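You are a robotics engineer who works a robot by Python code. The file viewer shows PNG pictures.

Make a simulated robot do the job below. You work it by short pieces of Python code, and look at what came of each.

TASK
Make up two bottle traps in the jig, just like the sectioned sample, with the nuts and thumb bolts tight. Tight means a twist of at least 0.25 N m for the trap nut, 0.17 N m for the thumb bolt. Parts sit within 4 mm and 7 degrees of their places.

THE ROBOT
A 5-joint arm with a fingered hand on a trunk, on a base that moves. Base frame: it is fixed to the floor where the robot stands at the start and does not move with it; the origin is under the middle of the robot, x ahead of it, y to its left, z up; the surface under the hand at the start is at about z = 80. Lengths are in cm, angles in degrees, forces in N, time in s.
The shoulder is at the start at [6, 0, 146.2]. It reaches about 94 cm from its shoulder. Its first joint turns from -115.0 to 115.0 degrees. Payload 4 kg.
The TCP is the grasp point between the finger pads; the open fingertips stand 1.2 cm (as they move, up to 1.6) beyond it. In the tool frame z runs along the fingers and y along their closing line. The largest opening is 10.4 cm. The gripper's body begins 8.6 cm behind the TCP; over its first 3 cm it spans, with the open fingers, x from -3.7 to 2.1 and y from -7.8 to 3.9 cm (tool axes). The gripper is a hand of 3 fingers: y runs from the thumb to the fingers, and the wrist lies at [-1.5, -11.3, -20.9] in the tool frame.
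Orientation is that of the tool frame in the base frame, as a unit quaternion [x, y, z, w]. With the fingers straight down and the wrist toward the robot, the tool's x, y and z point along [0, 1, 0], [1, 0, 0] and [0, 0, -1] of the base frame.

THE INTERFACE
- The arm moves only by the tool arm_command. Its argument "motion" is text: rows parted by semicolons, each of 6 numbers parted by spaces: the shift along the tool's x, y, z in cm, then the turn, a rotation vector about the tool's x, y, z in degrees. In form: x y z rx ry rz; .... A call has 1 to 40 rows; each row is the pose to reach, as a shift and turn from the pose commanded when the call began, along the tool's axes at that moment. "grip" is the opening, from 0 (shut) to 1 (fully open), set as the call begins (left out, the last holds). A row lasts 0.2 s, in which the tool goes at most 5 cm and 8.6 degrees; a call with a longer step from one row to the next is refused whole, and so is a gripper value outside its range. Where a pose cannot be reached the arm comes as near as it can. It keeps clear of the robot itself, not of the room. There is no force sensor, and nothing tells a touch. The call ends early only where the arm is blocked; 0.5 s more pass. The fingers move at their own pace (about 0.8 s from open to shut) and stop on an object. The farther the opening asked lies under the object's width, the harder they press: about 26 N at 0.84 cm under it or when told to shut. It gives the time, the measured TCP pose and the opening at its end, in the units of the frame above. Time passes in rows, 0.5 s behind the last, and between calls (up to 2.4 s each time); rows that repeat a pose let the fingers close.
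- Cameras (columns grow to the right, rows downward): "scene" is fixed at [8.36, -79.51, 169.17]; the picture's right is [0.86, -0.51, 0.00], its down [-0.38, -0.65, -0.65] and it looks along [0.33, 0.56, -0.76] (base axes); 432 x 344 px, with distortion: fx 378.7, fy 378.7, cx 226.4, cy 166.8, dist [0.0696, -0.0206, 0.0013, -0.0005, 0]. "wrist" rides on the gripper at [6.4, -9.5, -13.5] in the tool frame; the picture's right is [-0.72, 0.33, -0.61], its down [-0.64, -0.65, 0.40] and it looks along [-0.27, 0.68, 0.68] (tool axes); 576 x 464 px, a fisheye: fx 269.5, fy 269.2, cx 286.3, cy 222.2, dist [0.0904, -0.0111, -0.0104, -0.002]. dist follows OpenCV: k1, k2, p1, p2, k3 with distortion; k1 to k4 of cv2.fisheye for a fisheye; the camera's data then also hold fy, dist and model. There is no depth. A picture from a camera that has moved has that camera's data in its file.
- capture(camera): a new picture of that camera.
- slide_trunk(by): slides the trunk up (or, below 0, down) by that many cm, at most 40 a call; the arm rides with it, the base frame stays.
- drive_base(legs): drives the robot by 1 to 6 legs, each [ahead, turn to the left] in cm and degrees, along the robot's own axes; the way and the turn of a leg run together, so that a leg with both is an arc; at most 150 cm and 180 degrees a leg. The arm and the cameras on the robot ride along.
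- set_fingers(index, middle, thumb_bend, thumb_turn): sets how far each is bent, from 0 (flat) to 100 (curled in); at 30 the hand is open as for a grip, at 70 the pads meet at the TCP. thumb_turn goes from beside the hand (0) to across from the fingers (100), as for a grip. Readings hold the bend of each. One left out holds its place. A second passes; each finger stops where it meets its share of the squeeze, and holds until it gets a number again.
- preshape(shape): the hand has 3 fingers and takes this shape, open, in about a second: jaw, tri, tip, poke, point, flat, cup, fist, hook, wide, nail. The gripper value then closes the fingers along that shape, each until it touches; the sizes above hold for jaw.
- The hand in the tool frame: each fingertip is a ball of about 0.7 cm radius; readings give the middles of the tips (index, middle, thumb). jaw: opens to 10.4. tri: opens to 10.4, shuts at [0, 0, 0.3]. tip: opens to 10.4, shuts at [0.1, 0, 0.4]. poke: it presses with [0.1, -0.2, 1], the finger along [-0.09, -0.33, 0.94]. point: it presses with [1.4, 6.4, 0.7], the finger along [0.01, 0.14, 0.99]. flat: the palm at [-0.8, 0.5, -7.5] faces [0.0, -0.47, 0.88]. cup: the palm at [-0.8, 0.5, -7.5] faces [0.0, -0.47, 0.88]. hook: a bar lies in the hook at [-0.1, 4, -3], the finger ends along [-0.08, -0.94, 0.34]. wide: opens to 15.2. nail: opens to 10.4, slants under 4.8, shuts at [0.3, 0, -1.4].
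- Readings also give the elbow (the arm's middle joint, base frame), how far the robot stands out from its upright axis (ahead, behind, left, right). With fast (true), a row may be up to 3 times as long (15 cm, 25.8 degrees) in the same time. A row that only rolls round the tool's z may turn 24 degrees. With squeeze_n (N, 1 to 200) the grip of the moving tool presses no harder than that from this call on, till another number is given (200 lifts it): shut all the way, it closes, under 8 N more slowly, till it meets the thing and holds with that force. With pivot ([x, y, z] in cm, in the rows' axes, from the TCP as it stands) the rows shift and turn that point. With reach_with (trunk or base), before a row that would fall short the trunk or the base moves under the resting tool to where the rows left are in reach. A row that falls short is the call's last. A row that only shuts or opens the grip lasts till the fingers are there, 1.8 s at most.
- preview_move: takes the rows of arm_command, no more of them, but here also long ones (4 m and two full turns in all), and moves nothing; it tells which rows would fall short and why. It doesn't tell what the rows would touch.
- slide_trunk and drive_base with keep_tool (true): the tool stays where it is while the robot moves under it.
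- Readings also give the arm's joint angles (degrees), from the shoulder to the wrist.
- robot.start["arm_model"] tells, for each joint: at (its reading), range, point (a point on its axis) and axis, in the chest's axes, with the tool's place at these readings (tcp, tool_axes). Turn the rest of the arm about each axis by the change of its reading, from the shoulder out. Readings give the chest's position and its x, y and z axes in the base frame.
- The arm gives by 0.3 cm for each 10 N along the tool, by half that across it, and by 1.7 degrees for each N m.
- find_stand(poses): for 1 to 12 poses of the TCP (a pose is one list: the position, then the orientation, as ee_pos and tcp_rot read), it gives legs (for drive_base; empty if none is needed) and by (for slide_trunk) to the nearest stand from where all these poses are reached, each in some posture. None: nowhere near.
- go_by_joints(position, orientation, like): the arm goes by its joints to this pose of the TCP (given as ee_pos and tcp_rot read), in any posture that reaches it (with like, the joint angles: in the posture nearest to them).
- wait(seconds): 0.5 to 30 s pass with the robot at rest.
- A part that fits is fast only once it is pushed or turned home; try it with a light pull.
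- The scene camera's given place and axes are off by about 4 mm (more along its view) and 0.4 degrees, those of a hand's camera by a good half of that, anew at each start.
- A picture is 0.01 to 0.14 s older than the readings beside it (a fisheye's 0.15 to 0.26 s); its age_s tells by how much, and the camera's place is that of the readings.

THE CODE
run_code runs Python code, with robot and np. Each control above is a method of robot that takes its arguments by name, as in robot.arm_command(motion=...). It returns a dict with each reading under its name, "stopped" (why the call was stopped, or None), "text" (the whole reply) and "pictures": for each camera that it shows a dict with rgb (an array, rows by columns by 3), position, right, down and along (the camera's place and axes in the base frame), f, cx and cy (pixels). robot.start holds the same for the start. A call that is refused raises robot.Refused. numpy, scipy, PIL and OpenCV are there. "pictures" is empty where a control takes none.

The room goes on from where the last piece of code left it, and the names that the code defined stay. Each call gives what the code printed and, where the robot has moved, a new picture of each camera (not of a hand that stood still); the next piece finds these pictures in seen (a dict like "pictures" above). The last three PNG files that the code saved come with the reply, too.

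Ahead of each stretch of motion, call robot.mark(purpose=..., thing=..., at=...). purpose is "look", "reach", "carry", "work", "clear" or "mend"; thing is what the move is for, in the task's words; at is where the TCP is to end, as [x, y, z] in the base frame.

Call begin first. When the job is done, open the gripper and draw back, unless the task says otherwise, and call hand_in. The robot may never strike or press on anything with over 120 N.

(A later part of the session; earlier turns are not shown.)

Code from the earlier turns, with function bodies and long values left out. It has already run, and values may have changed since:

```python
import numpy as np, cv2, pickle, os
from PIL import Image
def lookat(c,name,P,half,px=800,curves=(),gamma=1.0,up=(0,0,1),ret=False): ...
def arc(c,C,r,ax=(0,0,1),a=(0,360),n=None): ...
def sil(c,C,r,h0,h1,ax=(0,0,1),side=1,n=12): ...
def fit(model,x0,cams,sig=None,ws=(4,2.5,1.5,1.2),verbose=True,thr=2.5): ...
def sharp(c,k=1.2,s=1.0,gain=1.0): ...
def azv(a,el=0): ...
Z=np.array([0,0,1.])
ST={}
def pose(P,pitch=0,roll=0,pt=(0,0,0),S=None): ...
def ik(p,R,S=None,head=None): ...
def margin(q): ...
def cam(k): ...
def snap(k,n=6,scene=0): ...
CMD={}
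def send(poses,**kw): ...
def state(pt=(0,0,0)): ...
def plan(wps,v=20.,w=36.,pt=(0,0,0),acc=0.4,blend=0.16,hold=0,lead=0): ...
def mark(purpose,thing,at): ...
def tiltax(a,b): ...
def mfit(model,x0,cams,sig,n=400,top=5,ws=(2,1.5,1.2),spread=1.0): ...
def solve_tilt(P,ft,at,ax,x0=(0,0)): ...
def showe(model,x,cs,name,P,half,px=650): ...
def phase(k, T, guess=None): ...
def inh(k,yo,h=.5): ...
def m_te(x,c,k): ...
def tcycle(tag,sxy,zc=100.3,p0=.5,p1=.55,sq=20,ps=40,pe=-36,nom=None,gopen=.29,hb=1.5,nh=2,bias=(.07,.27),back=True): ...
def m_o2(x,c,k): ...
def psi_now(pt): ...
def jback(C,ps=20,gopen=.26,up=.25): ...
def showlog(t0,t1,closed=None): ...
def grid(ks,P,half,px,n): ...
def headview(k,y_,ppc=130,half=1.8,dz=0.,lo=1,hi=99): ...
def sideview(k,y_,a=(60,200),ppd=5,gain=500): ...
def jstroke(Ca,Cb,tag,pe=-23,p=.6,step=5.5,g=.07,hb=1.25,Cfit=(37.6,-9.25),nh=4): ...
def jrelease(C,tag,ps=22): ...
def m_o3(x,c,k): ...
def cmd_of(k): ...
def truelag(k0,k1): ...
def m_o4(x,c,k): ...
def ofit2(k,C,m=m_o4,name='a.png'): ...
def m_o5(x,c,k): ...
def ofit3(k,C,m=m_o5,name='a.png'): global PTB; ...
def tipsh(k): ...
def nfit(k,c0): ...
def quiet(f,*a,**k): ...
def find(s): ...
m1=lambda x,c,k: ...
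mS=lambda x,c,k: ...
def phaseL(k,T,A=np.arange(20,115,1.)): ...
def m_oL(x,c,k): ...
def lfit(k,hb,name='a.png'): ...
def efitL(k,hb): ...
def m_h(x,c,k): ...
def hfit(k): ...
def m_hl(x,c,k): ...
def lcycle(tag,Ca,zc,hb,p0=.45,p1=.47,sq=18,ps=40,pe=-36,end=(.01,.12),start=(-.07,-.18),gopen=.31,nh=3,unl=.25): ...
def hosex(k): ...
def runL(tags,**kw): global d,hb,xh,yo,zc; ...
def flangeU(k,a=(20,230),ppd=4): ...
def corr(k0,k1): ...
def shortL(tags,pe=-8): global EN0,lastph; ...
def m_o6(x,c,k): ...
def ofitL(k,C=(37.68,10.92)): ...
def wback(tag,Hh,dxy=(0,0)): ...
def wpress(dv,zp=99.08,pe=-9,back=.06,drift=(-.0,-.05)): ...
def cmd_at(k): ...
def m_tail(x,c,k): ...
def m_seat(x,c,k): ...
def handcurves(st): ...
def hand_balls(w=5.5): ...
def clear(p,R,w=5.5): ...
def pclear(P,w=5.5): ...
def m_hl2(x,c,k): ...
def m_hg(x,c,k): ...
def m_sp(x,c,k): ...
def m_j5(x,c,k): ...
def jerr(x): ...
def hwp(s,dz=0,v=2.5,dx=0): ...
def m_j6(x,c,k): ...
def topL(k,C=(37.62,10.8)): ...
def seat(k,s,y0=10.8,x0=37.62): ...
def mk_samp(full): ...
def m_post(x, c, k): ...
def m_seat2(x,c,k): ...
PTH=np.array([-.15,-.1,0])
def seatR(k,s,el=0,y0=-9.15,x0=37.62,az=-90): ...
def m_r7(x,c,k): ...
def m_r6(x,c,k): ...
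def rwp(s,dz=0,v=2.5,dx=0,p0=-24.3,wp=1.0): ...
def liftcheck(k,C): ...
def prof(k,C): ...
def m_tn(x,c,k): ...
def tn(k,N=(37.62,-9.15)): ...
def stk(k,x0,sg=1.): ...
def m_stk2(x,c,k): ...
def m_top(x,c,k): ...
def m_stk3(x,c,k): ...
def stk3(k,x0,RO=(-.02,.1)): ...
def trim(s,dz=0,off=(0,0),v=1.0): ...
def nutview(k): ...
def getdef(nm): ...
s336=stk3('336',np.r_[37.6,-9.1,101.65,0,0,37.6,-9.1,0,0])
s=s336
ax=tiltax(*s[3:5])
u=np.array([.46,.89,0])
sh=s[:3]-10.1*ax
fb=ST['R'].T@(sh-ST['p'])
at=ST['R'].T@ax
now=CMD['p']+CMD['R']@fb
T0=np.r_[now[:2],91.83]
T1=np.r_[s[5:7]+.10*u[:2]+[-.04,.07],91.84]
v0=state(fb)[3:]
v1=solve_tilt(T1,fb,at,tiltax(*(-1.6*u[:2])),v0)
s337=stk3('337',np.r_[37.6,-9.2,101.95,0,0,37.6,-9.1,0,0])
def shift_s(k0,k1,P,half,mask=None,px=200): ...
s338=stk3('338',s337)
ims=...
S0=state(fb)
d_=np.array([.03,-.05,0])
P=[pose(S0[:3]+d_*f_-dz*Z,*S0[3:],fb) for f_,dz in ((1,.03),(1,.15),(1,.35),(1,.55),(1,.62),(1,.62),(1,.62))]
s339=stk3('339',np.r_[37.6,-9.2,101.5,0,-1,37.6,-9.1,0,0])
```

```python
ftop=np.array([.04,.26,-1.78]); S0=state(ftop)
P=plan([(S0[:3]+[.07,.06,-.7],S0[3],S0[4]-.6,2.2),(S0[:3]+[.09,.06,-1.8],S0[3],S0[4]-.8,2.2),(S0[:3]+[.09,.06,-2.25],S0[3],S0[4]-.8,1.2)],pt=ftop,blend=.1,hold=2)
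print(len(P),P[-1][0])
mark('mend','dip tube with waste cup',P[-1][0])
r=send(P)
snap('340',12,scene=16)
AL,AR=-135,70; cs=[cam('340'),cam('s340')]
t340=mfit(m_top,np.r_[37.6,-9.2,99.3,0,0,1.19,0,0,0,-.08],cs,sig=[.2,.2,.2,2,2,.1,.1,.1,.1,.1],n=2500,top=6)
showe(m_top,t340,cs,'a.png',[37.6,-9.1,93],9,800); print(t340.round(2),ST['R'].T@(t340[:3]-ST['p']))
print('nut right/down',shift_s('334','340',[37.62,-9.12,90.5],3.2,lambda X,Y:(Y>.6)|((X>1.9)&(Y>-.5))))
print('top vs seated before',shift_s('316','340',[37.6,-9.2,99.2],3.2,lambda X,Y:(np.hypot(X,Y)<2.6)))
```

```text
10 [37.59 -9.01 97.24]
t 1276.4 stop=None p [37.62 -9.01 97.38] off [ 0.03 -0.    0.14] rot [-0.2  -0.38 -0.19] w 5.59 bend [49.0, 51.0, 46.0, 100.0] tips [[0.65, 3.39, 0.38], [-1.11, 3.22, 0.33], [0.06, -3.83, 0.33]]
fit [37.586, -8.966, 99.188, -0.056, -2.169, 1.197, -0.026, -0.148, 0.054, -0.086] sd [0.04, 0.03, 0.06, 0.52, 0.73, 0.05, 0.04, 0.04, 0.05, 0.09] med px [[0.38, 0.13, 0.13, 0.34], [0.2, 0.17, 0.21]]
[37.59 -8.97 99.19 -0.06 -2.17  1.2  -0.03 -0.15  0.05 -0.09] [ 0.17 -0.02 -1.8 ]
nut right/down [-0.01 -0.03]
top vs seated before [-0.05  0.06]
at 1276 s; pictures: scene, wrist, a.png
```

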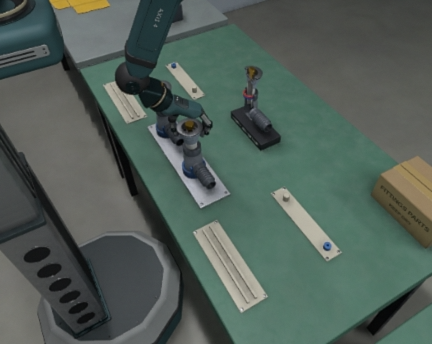

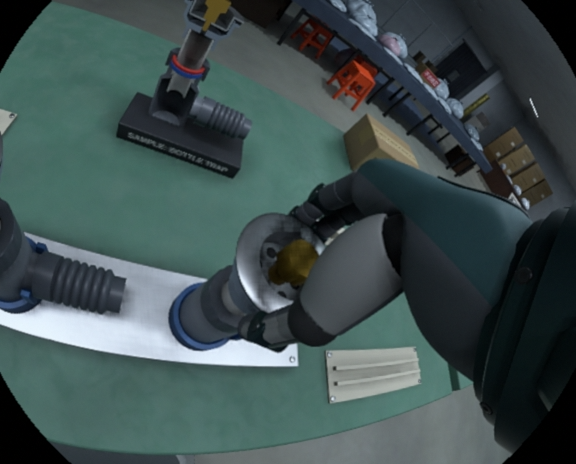

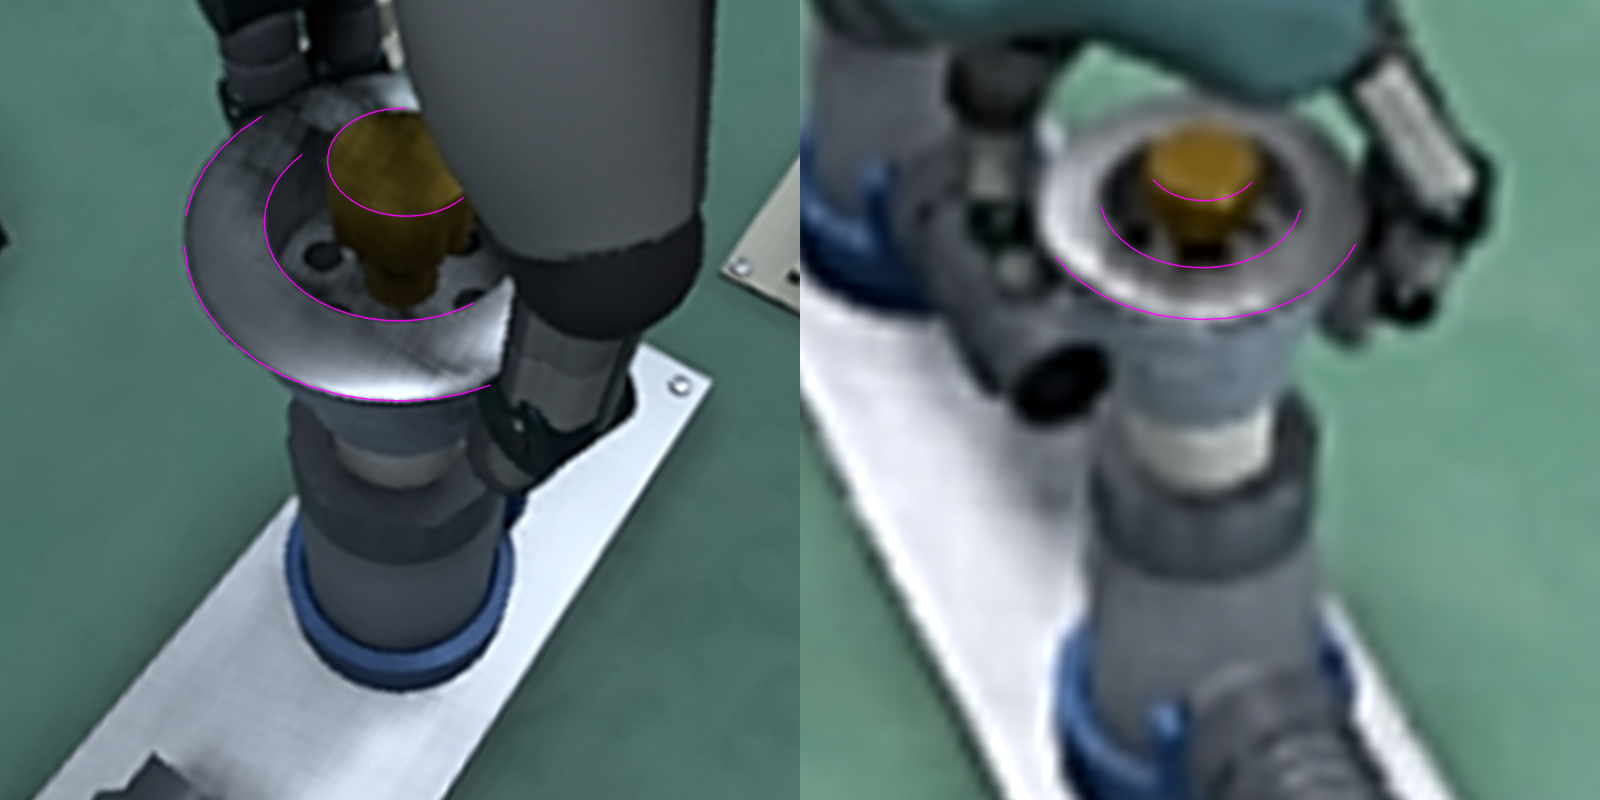

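```python
S0=state(PTH); print(S0)
wps=[(S0[:3]+[0.05,-.1,2.0],0,S0[4]-1,8),(S0[:3]+[0.05,-.15,6.0],0,S0[4]-3,14),([35.5,-9.5,108.5],0,0,18),([31.5,-9.5,111.5],2,0,18)]
P=plan(wps,pt=PTH,lead=2,hold=2); print(len(P),[np.round(p[0],1) for p in P][2:])
print([clear(p[0],p[1],9.6) for p in P])
```

```text
[37.44 -9.1  97.23 -0.71  7.31]
Traceback (most recent call last):
  File "code471", line 3, in <module>
    P=plan(wps,pt=PTH,lead=2,hold=2); print(len(P),[np.round(p[0],1) for p in P][2:])
RuntimeError: joint limit -9.636868176466692 at row 8 [ 23.14  46.45 156.64 -58.09   0.  ]
at 1276 s; pictures: none, as the robot has not moved
```

```python
for Pp,pi_,ro_ in [([37.5,-9.25,103.3],0,4),([37.5,-9.25,103.3],-4,4),([37.5,-11,105.5],-5,0),([37.5,-11,105.5],-10,0),([36,-22,108],-10,-8),([35,-24,109],-12,-8),([33,-24,109],-14,-8),([31,-26,109],-14,-5),([33,-26,110],-12,-5)]:
    p_=pose(Pp,pi_,ro_,PTH); print(Pp,pi_,ro_,ik(*p_).round(0),round(margin(ik(*p_)),1),clear(*p_,9.6))
```

```text
[37.5, -9.25, 103.3] 0 4 [ 19.  63. 140. -60.   4.] 7.0 (3.14, 'R thumb tip')
[37.5, -9.25, 103.3] -4 4 [ 19.  66. 141. -67.   4.] 6.4 (2.8, 'R thumb tip')
[37.5, -11, 105.5] -5 0 [ 21.  61. 143. -66.  -0.] 4.0 (4.59, 'R thumb tip')
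[37.5, -11, 105.5] -10 0 [ 21.  65. 143. -76.   0.] 3.6 (4.15, 'R thumb tip')
[36, -22, 108] -10 -8 [ 37.  57. 142. -66.  -8.] 5.2 (10.03, 'R thumb tip')
[35, -24, 109] -12 -8 [ 41.  56. 143. -68.  -8.] 4.4 (12.02, 'R thumb tip')
[33, -24, 109] -14 -8 [ 43.  59. 145. -74.  -8.] 2.2 (12.63, 'R thumb tip')
[31, -26, 109] -14 -5 [ 48.  59. 145. -75.  -5.] 2.1 (14.39, 'R thumb tip')
[33, -26, 110] -12 -5 [ 45.  54. 144. -67.  -5.] 3.0 (14.28, 'R thumb tip')
at 1276 s; pictures: none, as the robot has not moved
```

```python
S0=state(PTH)
wps=[(S0[:3]+[0.1,-.1,2.0],0,S0[4]-1,8),(S0[:3]+[0.15,-.2,6.0],-1,S0[4]-4,14),([37.4,-12.5,105.8],-4,0,18),([35,-24,109],-12,-8,20)]
P=plan(wps,pt=PTH,lead=2,hold=2); cl=[clear(p[0],p[1],9.6) for p in P]; print(len(P),cl)
assert min(c_[0] for c_ in cl)>.3
mark('clear','right bottle trap',P[-1][0])
r=send(P,grip=.93)
snap('341',16,scene=24)
print('tops',topL('341').round(2),topL('341',(37.62,-9.2)).round(2),' before',topL('316').round(2))
for nm,Pp,h_ in [('R top',[37.6,-9.2,99.2],3.0),('R nut',[37.62,-9.12,89.5],2.5),('R tail',[37.5,-19.5,85.6],3),('L top',[37.6,10.8,99.2],3.0),('L tail',[37.5,.5,85.6],2)]:
    print(nm,[(k,shift_s(k,'341',Pp,h_)) for k in ('310','316')])
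ims=[lookat(sharp(cam('341'),.8,gain=1.6),None,[37.6,-4,90],19,850,gamma=.7,ret=True)[1],lookat(sharp(cam('s341'),.8,gain=1.3),None,[40,-2,90],21,850,gamma=.7,ret=True)[1]]
Image.fromarray(np.hstack(ims)).save('a.png')
```

```text
15 [(1.34, 'R thumb tip'), (1.34, 'R thumb tip'), (1.29, 'R thumb tip'), (1.1, 'R thumb tip'), (0.76, 'R thumb tip'), (1.42, 'R thumb tip'), (3.16, 'R thumb tip'), (4.85, 'R thumb tip'), (6.59, 'R thumb tip'), (8.76, 'R thumb tip'), (10.82, 'R thumb tip'), (11.82, 'R thumb tip'), (12.02, 'R thumb tip'), (12.02, 'R thumb tip'), (12.02, 'R thumb tip')]
t 1280.0 stop=None p [ 35.18 -23.97 108.98] off [ 0.01 -0.04 -0.02] rot [ 0.01 -0.12 -0.09] w 9.54 bend [33.0, 33.0, 35.0, 98.0] tips [[0.59, 5.4, 0.44], [-1.05, 5.63, 0.39], [-0.07, -5.72, 0.25]]
tops [37.91 11.82] [37.58 -9.26]  before [37.06 11.09]
R top [('310', array([ 0.1 , -0.02])), ('316', array([ 0.06, -0.06]))]
R nut [('310', array([ 0.11, -0.26])), ('316', array([-0.05, -0.08]))]
R tail [('310', array([-0.16, -0.3 ])), ('316', array([ 0.09, -0.08]))]
L top [('310', array([0.02, 0.02])), ('316', array([0., 0.]))]
L tail [('310', array([ 0.07, -0.08])), ('316', array([ 0.1 , -0.08]))]
at 1280 s; pictures: scene, wrist, a.png
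```

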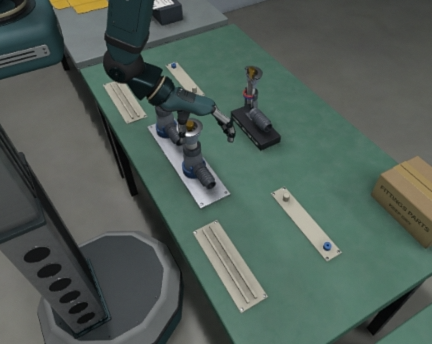

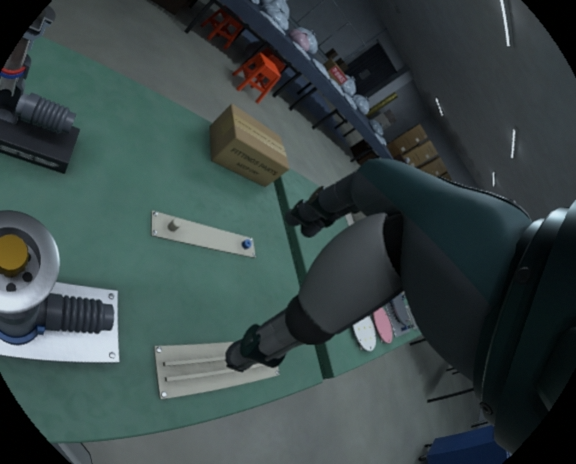

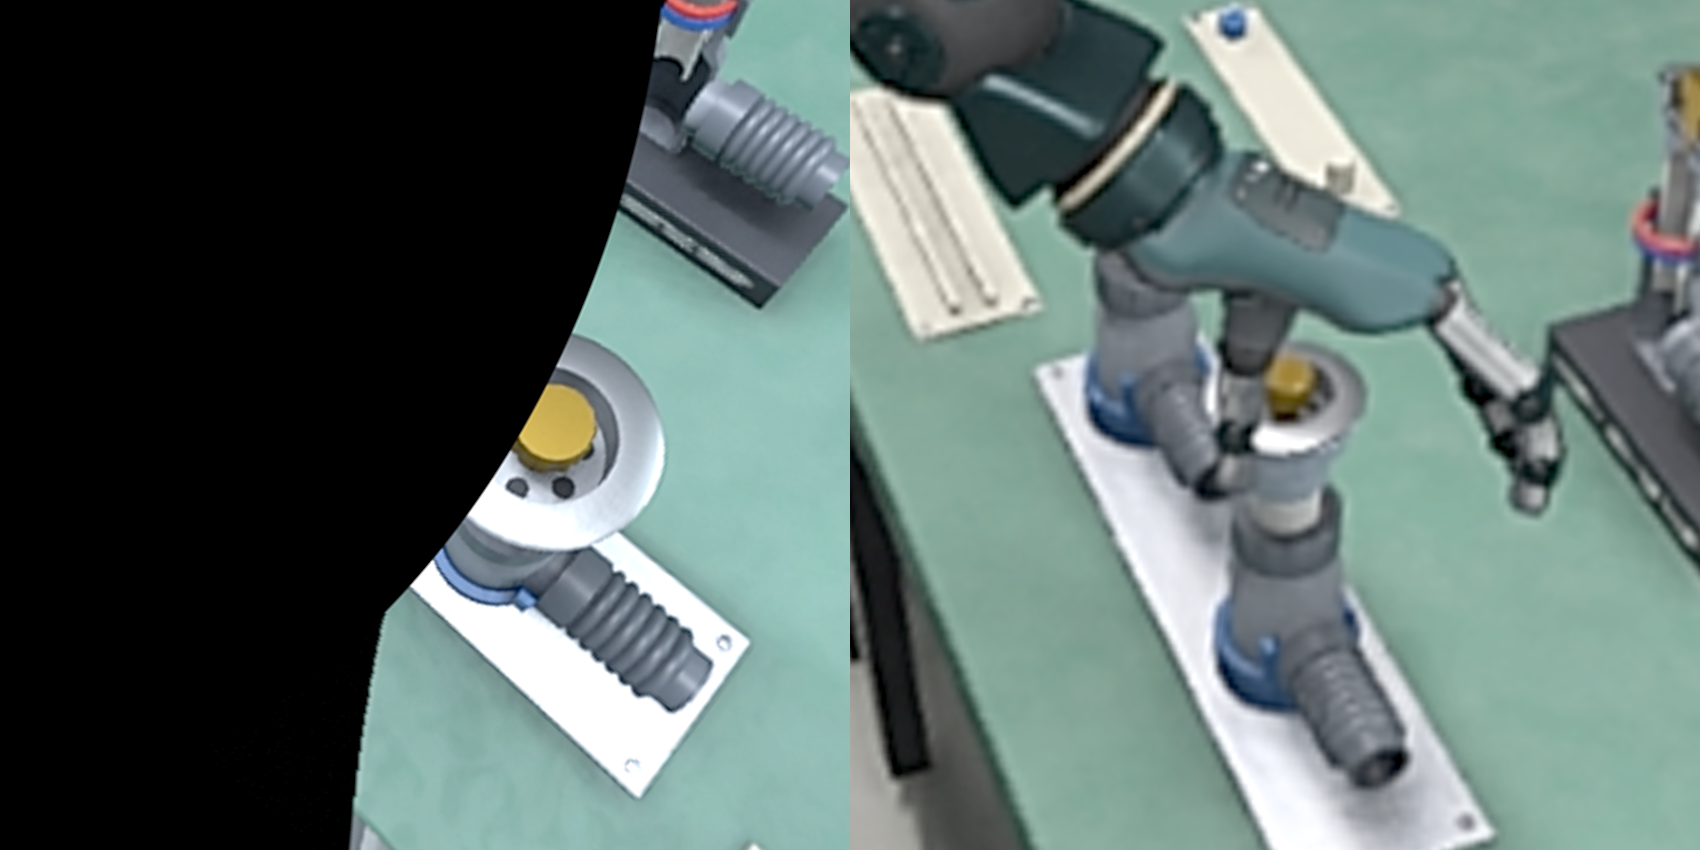

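```python
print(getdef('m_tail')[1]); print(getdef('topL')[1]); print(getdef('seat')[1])
for k in ['309','310','316','334','341']:
    try: print(k,'R tail',fit(m_tail,[37.5,-20.4,85.6,-91,0],[cam('s'+k)],sig=[.3,.3,.01,1.5,.3],ws=(2,1.5,1.2),verbose=False).round(2),'L tail',fit(m_tail,[37.5,-.4,85.6,-91,0],[cam('s'+k)],sig=[.3,.3,.01,1.5,.3],ws=(2,1.5,1.2),verbose=False).round(2))
    except Exception as e: print(k,e)
ims=[lookat(sharp(cam('341'),.8,gain=1.6),None,[37.6,-15.5,85.6],6,600,gamma=.7,ret=True)[1],lookat(sharp(cam('340'),.8,gain=1.8),None,[37.6,5,85.6],6.5,600,gamma=.7,ret=True)[1],lookat(sharp(cam('335'),.8,gain=1.8),None,[37.6,8,91],11,600,gamma=.7,ret=True)[1]]
Image.fromarray(np.hstack(ims)).save('a.png')
ims=[lookat(sharp(cam('s'+k),.8,gain=1.3),None,[37.6,-13,90],11,600,gamma=.7,ret=True)[1] for k in ('310','316','341')]
Image.fromarray(np.hstack(ims)).save('b.png')
```

```text
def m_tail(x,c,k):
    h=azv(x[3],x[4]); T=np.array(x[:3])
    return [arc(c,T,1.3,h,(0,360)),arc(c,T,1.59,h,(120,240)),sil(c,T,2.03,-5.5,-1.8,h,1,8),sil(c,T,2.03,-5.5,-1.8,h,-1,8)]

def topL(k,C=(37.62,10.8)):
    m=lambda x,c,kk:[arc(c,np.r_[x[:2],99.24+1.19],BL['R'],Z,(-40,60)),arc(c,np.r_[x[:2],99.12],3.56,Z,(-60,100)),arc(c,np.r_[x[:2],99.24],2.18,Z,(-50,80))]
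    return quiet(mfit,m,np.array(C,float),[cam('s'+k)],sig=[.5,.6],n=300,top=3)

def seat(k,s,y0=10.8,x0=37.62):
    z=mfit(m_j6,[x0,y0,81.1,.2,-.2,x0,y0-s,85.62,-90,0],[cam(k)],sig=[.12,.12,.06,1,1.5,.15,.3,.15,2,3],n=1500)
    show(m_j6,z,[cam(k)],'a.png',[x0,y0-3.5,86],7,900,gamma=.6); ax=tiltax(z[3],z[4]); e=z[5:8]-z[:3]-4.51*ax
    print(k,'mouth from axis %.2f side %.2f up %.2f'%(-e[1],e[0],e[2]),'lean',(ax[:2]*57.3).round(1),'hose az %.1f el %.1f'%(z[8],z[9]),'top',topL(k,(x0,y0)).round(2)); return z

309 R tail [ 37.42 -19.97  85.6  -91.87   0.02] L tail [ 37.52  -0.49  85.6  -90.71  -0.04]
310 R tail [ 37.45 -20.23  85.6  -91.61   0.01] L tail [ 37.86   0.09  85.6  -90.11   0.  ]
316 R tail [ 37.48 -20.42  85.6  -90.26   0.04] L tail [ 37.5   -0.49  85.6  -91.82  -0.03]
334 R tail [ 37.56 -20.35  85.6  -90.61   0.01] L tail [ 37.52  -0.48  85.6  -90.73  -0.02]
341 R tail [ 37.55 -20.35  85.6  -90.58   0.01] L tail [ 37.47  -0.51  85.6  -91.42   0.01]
at 1280 s; pictures: a.png, b.png
```

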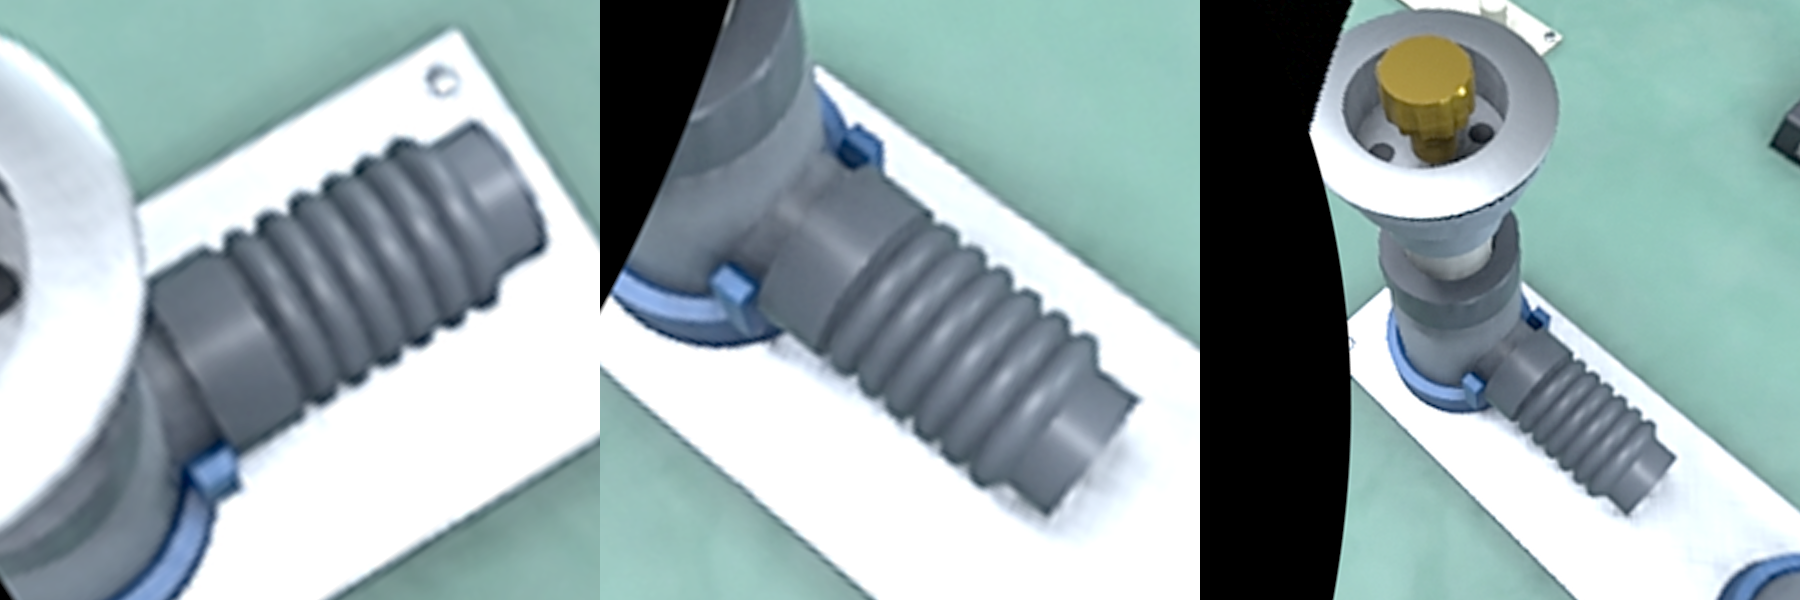

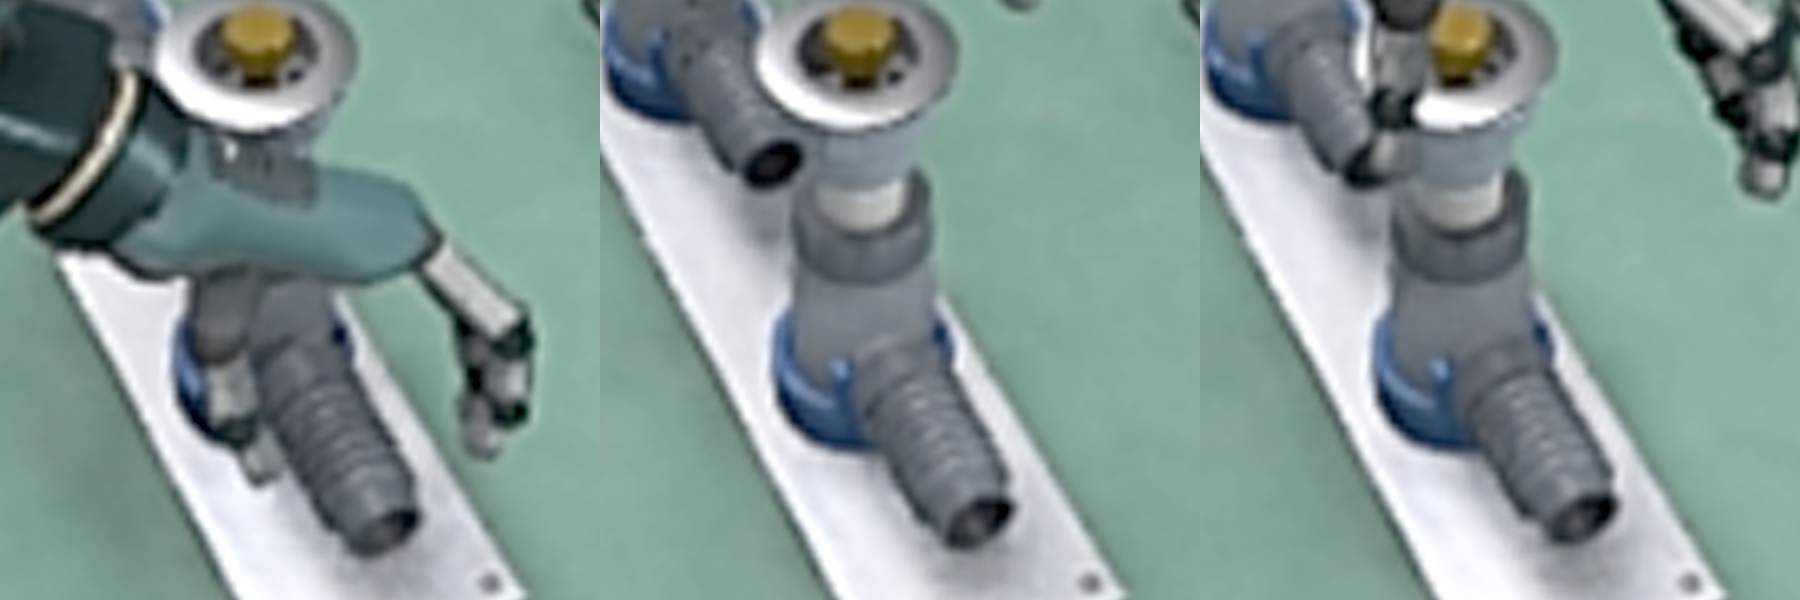

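```python
def m_h(x,c,k):
    B=np.array(x[:3]); C=np.array(x[3:6]); h=azv(x[6],x[7]); Lc,Rc=1.655,2.02
    return [arc(c,B,3.56,a=A0),sil(c,C,Rc,.2,1.5,h,1,6),sil(c,C,Rc,.2,1.5,h,-1,6),arc(c,C,Rc,h,(-60,50)),arc(c,C+Lc*h,Rc,h,(-70,70)),sil(c,C,2.0,2.0,5.6,h,1,7),sil(c,C,2.0,2.0,5.6,h,-1,6),arc(c,C+7.52*h,1.59,h,(-70,70))]
ims=[]
for k,y0,A0 in (('341',-9.12,(-85,-20)),('335',10.85,(-70,30))):
    z=quiet(mfit,m_h,[37.62,y0,81.12,37.6,y0-3.5,85.62,-90,0],[cam(k)],sig=[.2,.2,.02,.25,.35,.15,3,3],n=2500)
    print(k,z.round(2),'mouth from axis %.2f up %.2f'%(z[1]-z[4],z[5]-z[2]))
    ims.append(lookat(sharp(cam(k),.8,gain=1.5),None,[37.6,y0-4,85],8,600,curves=m_h(z,cam(k),0),gamma=.7,ret=True)[1])
Image.fromarray(np.hstack(ims)).save('a.png')
def m_tl(x,c,k):
    T=np.array(x[:3]); ax=tiltax(x[3],x[4]); return [arc(c,T-.12*ax,3.55,ax,(-30,150)),arc(c,T,2.2,ax,(0,360)),arc(c,T+(x[5]-.03)*ax,1.21,ax,(0,360))]
z=quiet(mfit,m_tl,[37.6,10.8,99.24,0,0,1.19],[cam('334')],sig=[.2,.2,.2,2,2,.2],n=2000); print('L top',z.round(2))
s0=robot.start['pictures']['scene']['rgb']
Image.fromarray(np.hstack([cv2.resize(a.astype(np.uint8),None,fx=2,fy=2,interpolation=cv2.INTER_CUBIC) for a in (s0,cam('s341')['rgb'])])).save('b.png')
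```

```text
341 [ 37.55  -9.11  81.12  37.49 -12.8   85.59 -90.24   0.45] mouth from axis 3.69 up 4.47
335 [ 37.75  10.76  81.12  37.67   7.1   85.67 -90.48   1.43] mouth from axis 3.66 up 4.55
L top [37.39 10.82 99.38  0.2  -0.32  1.26]
at 1280 s; pictures: a.png, b.png
```

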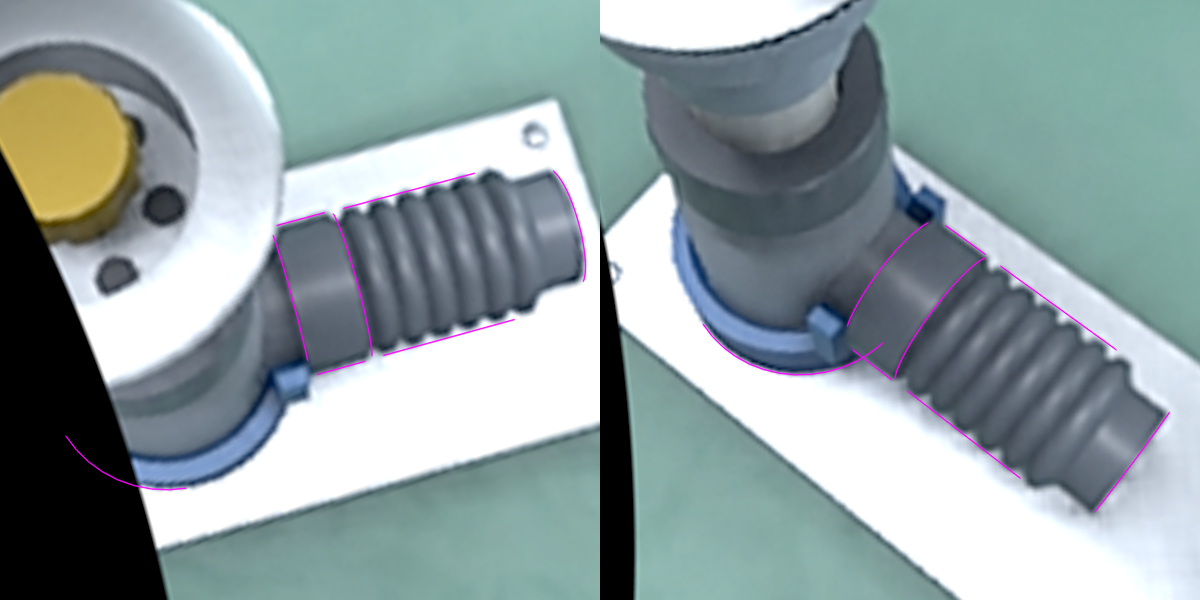

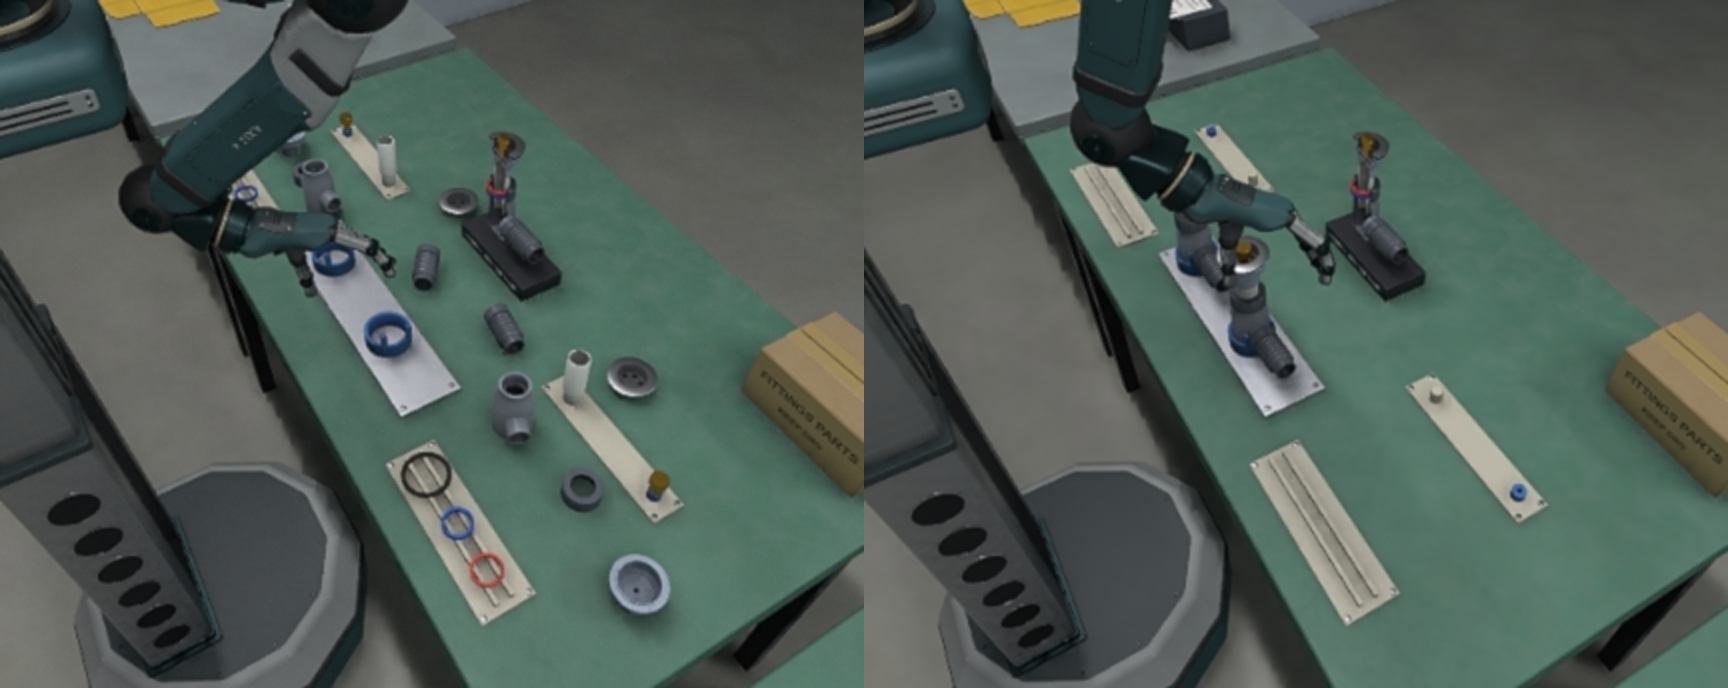

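Request:
hand_in()

```text
Handed in.
```

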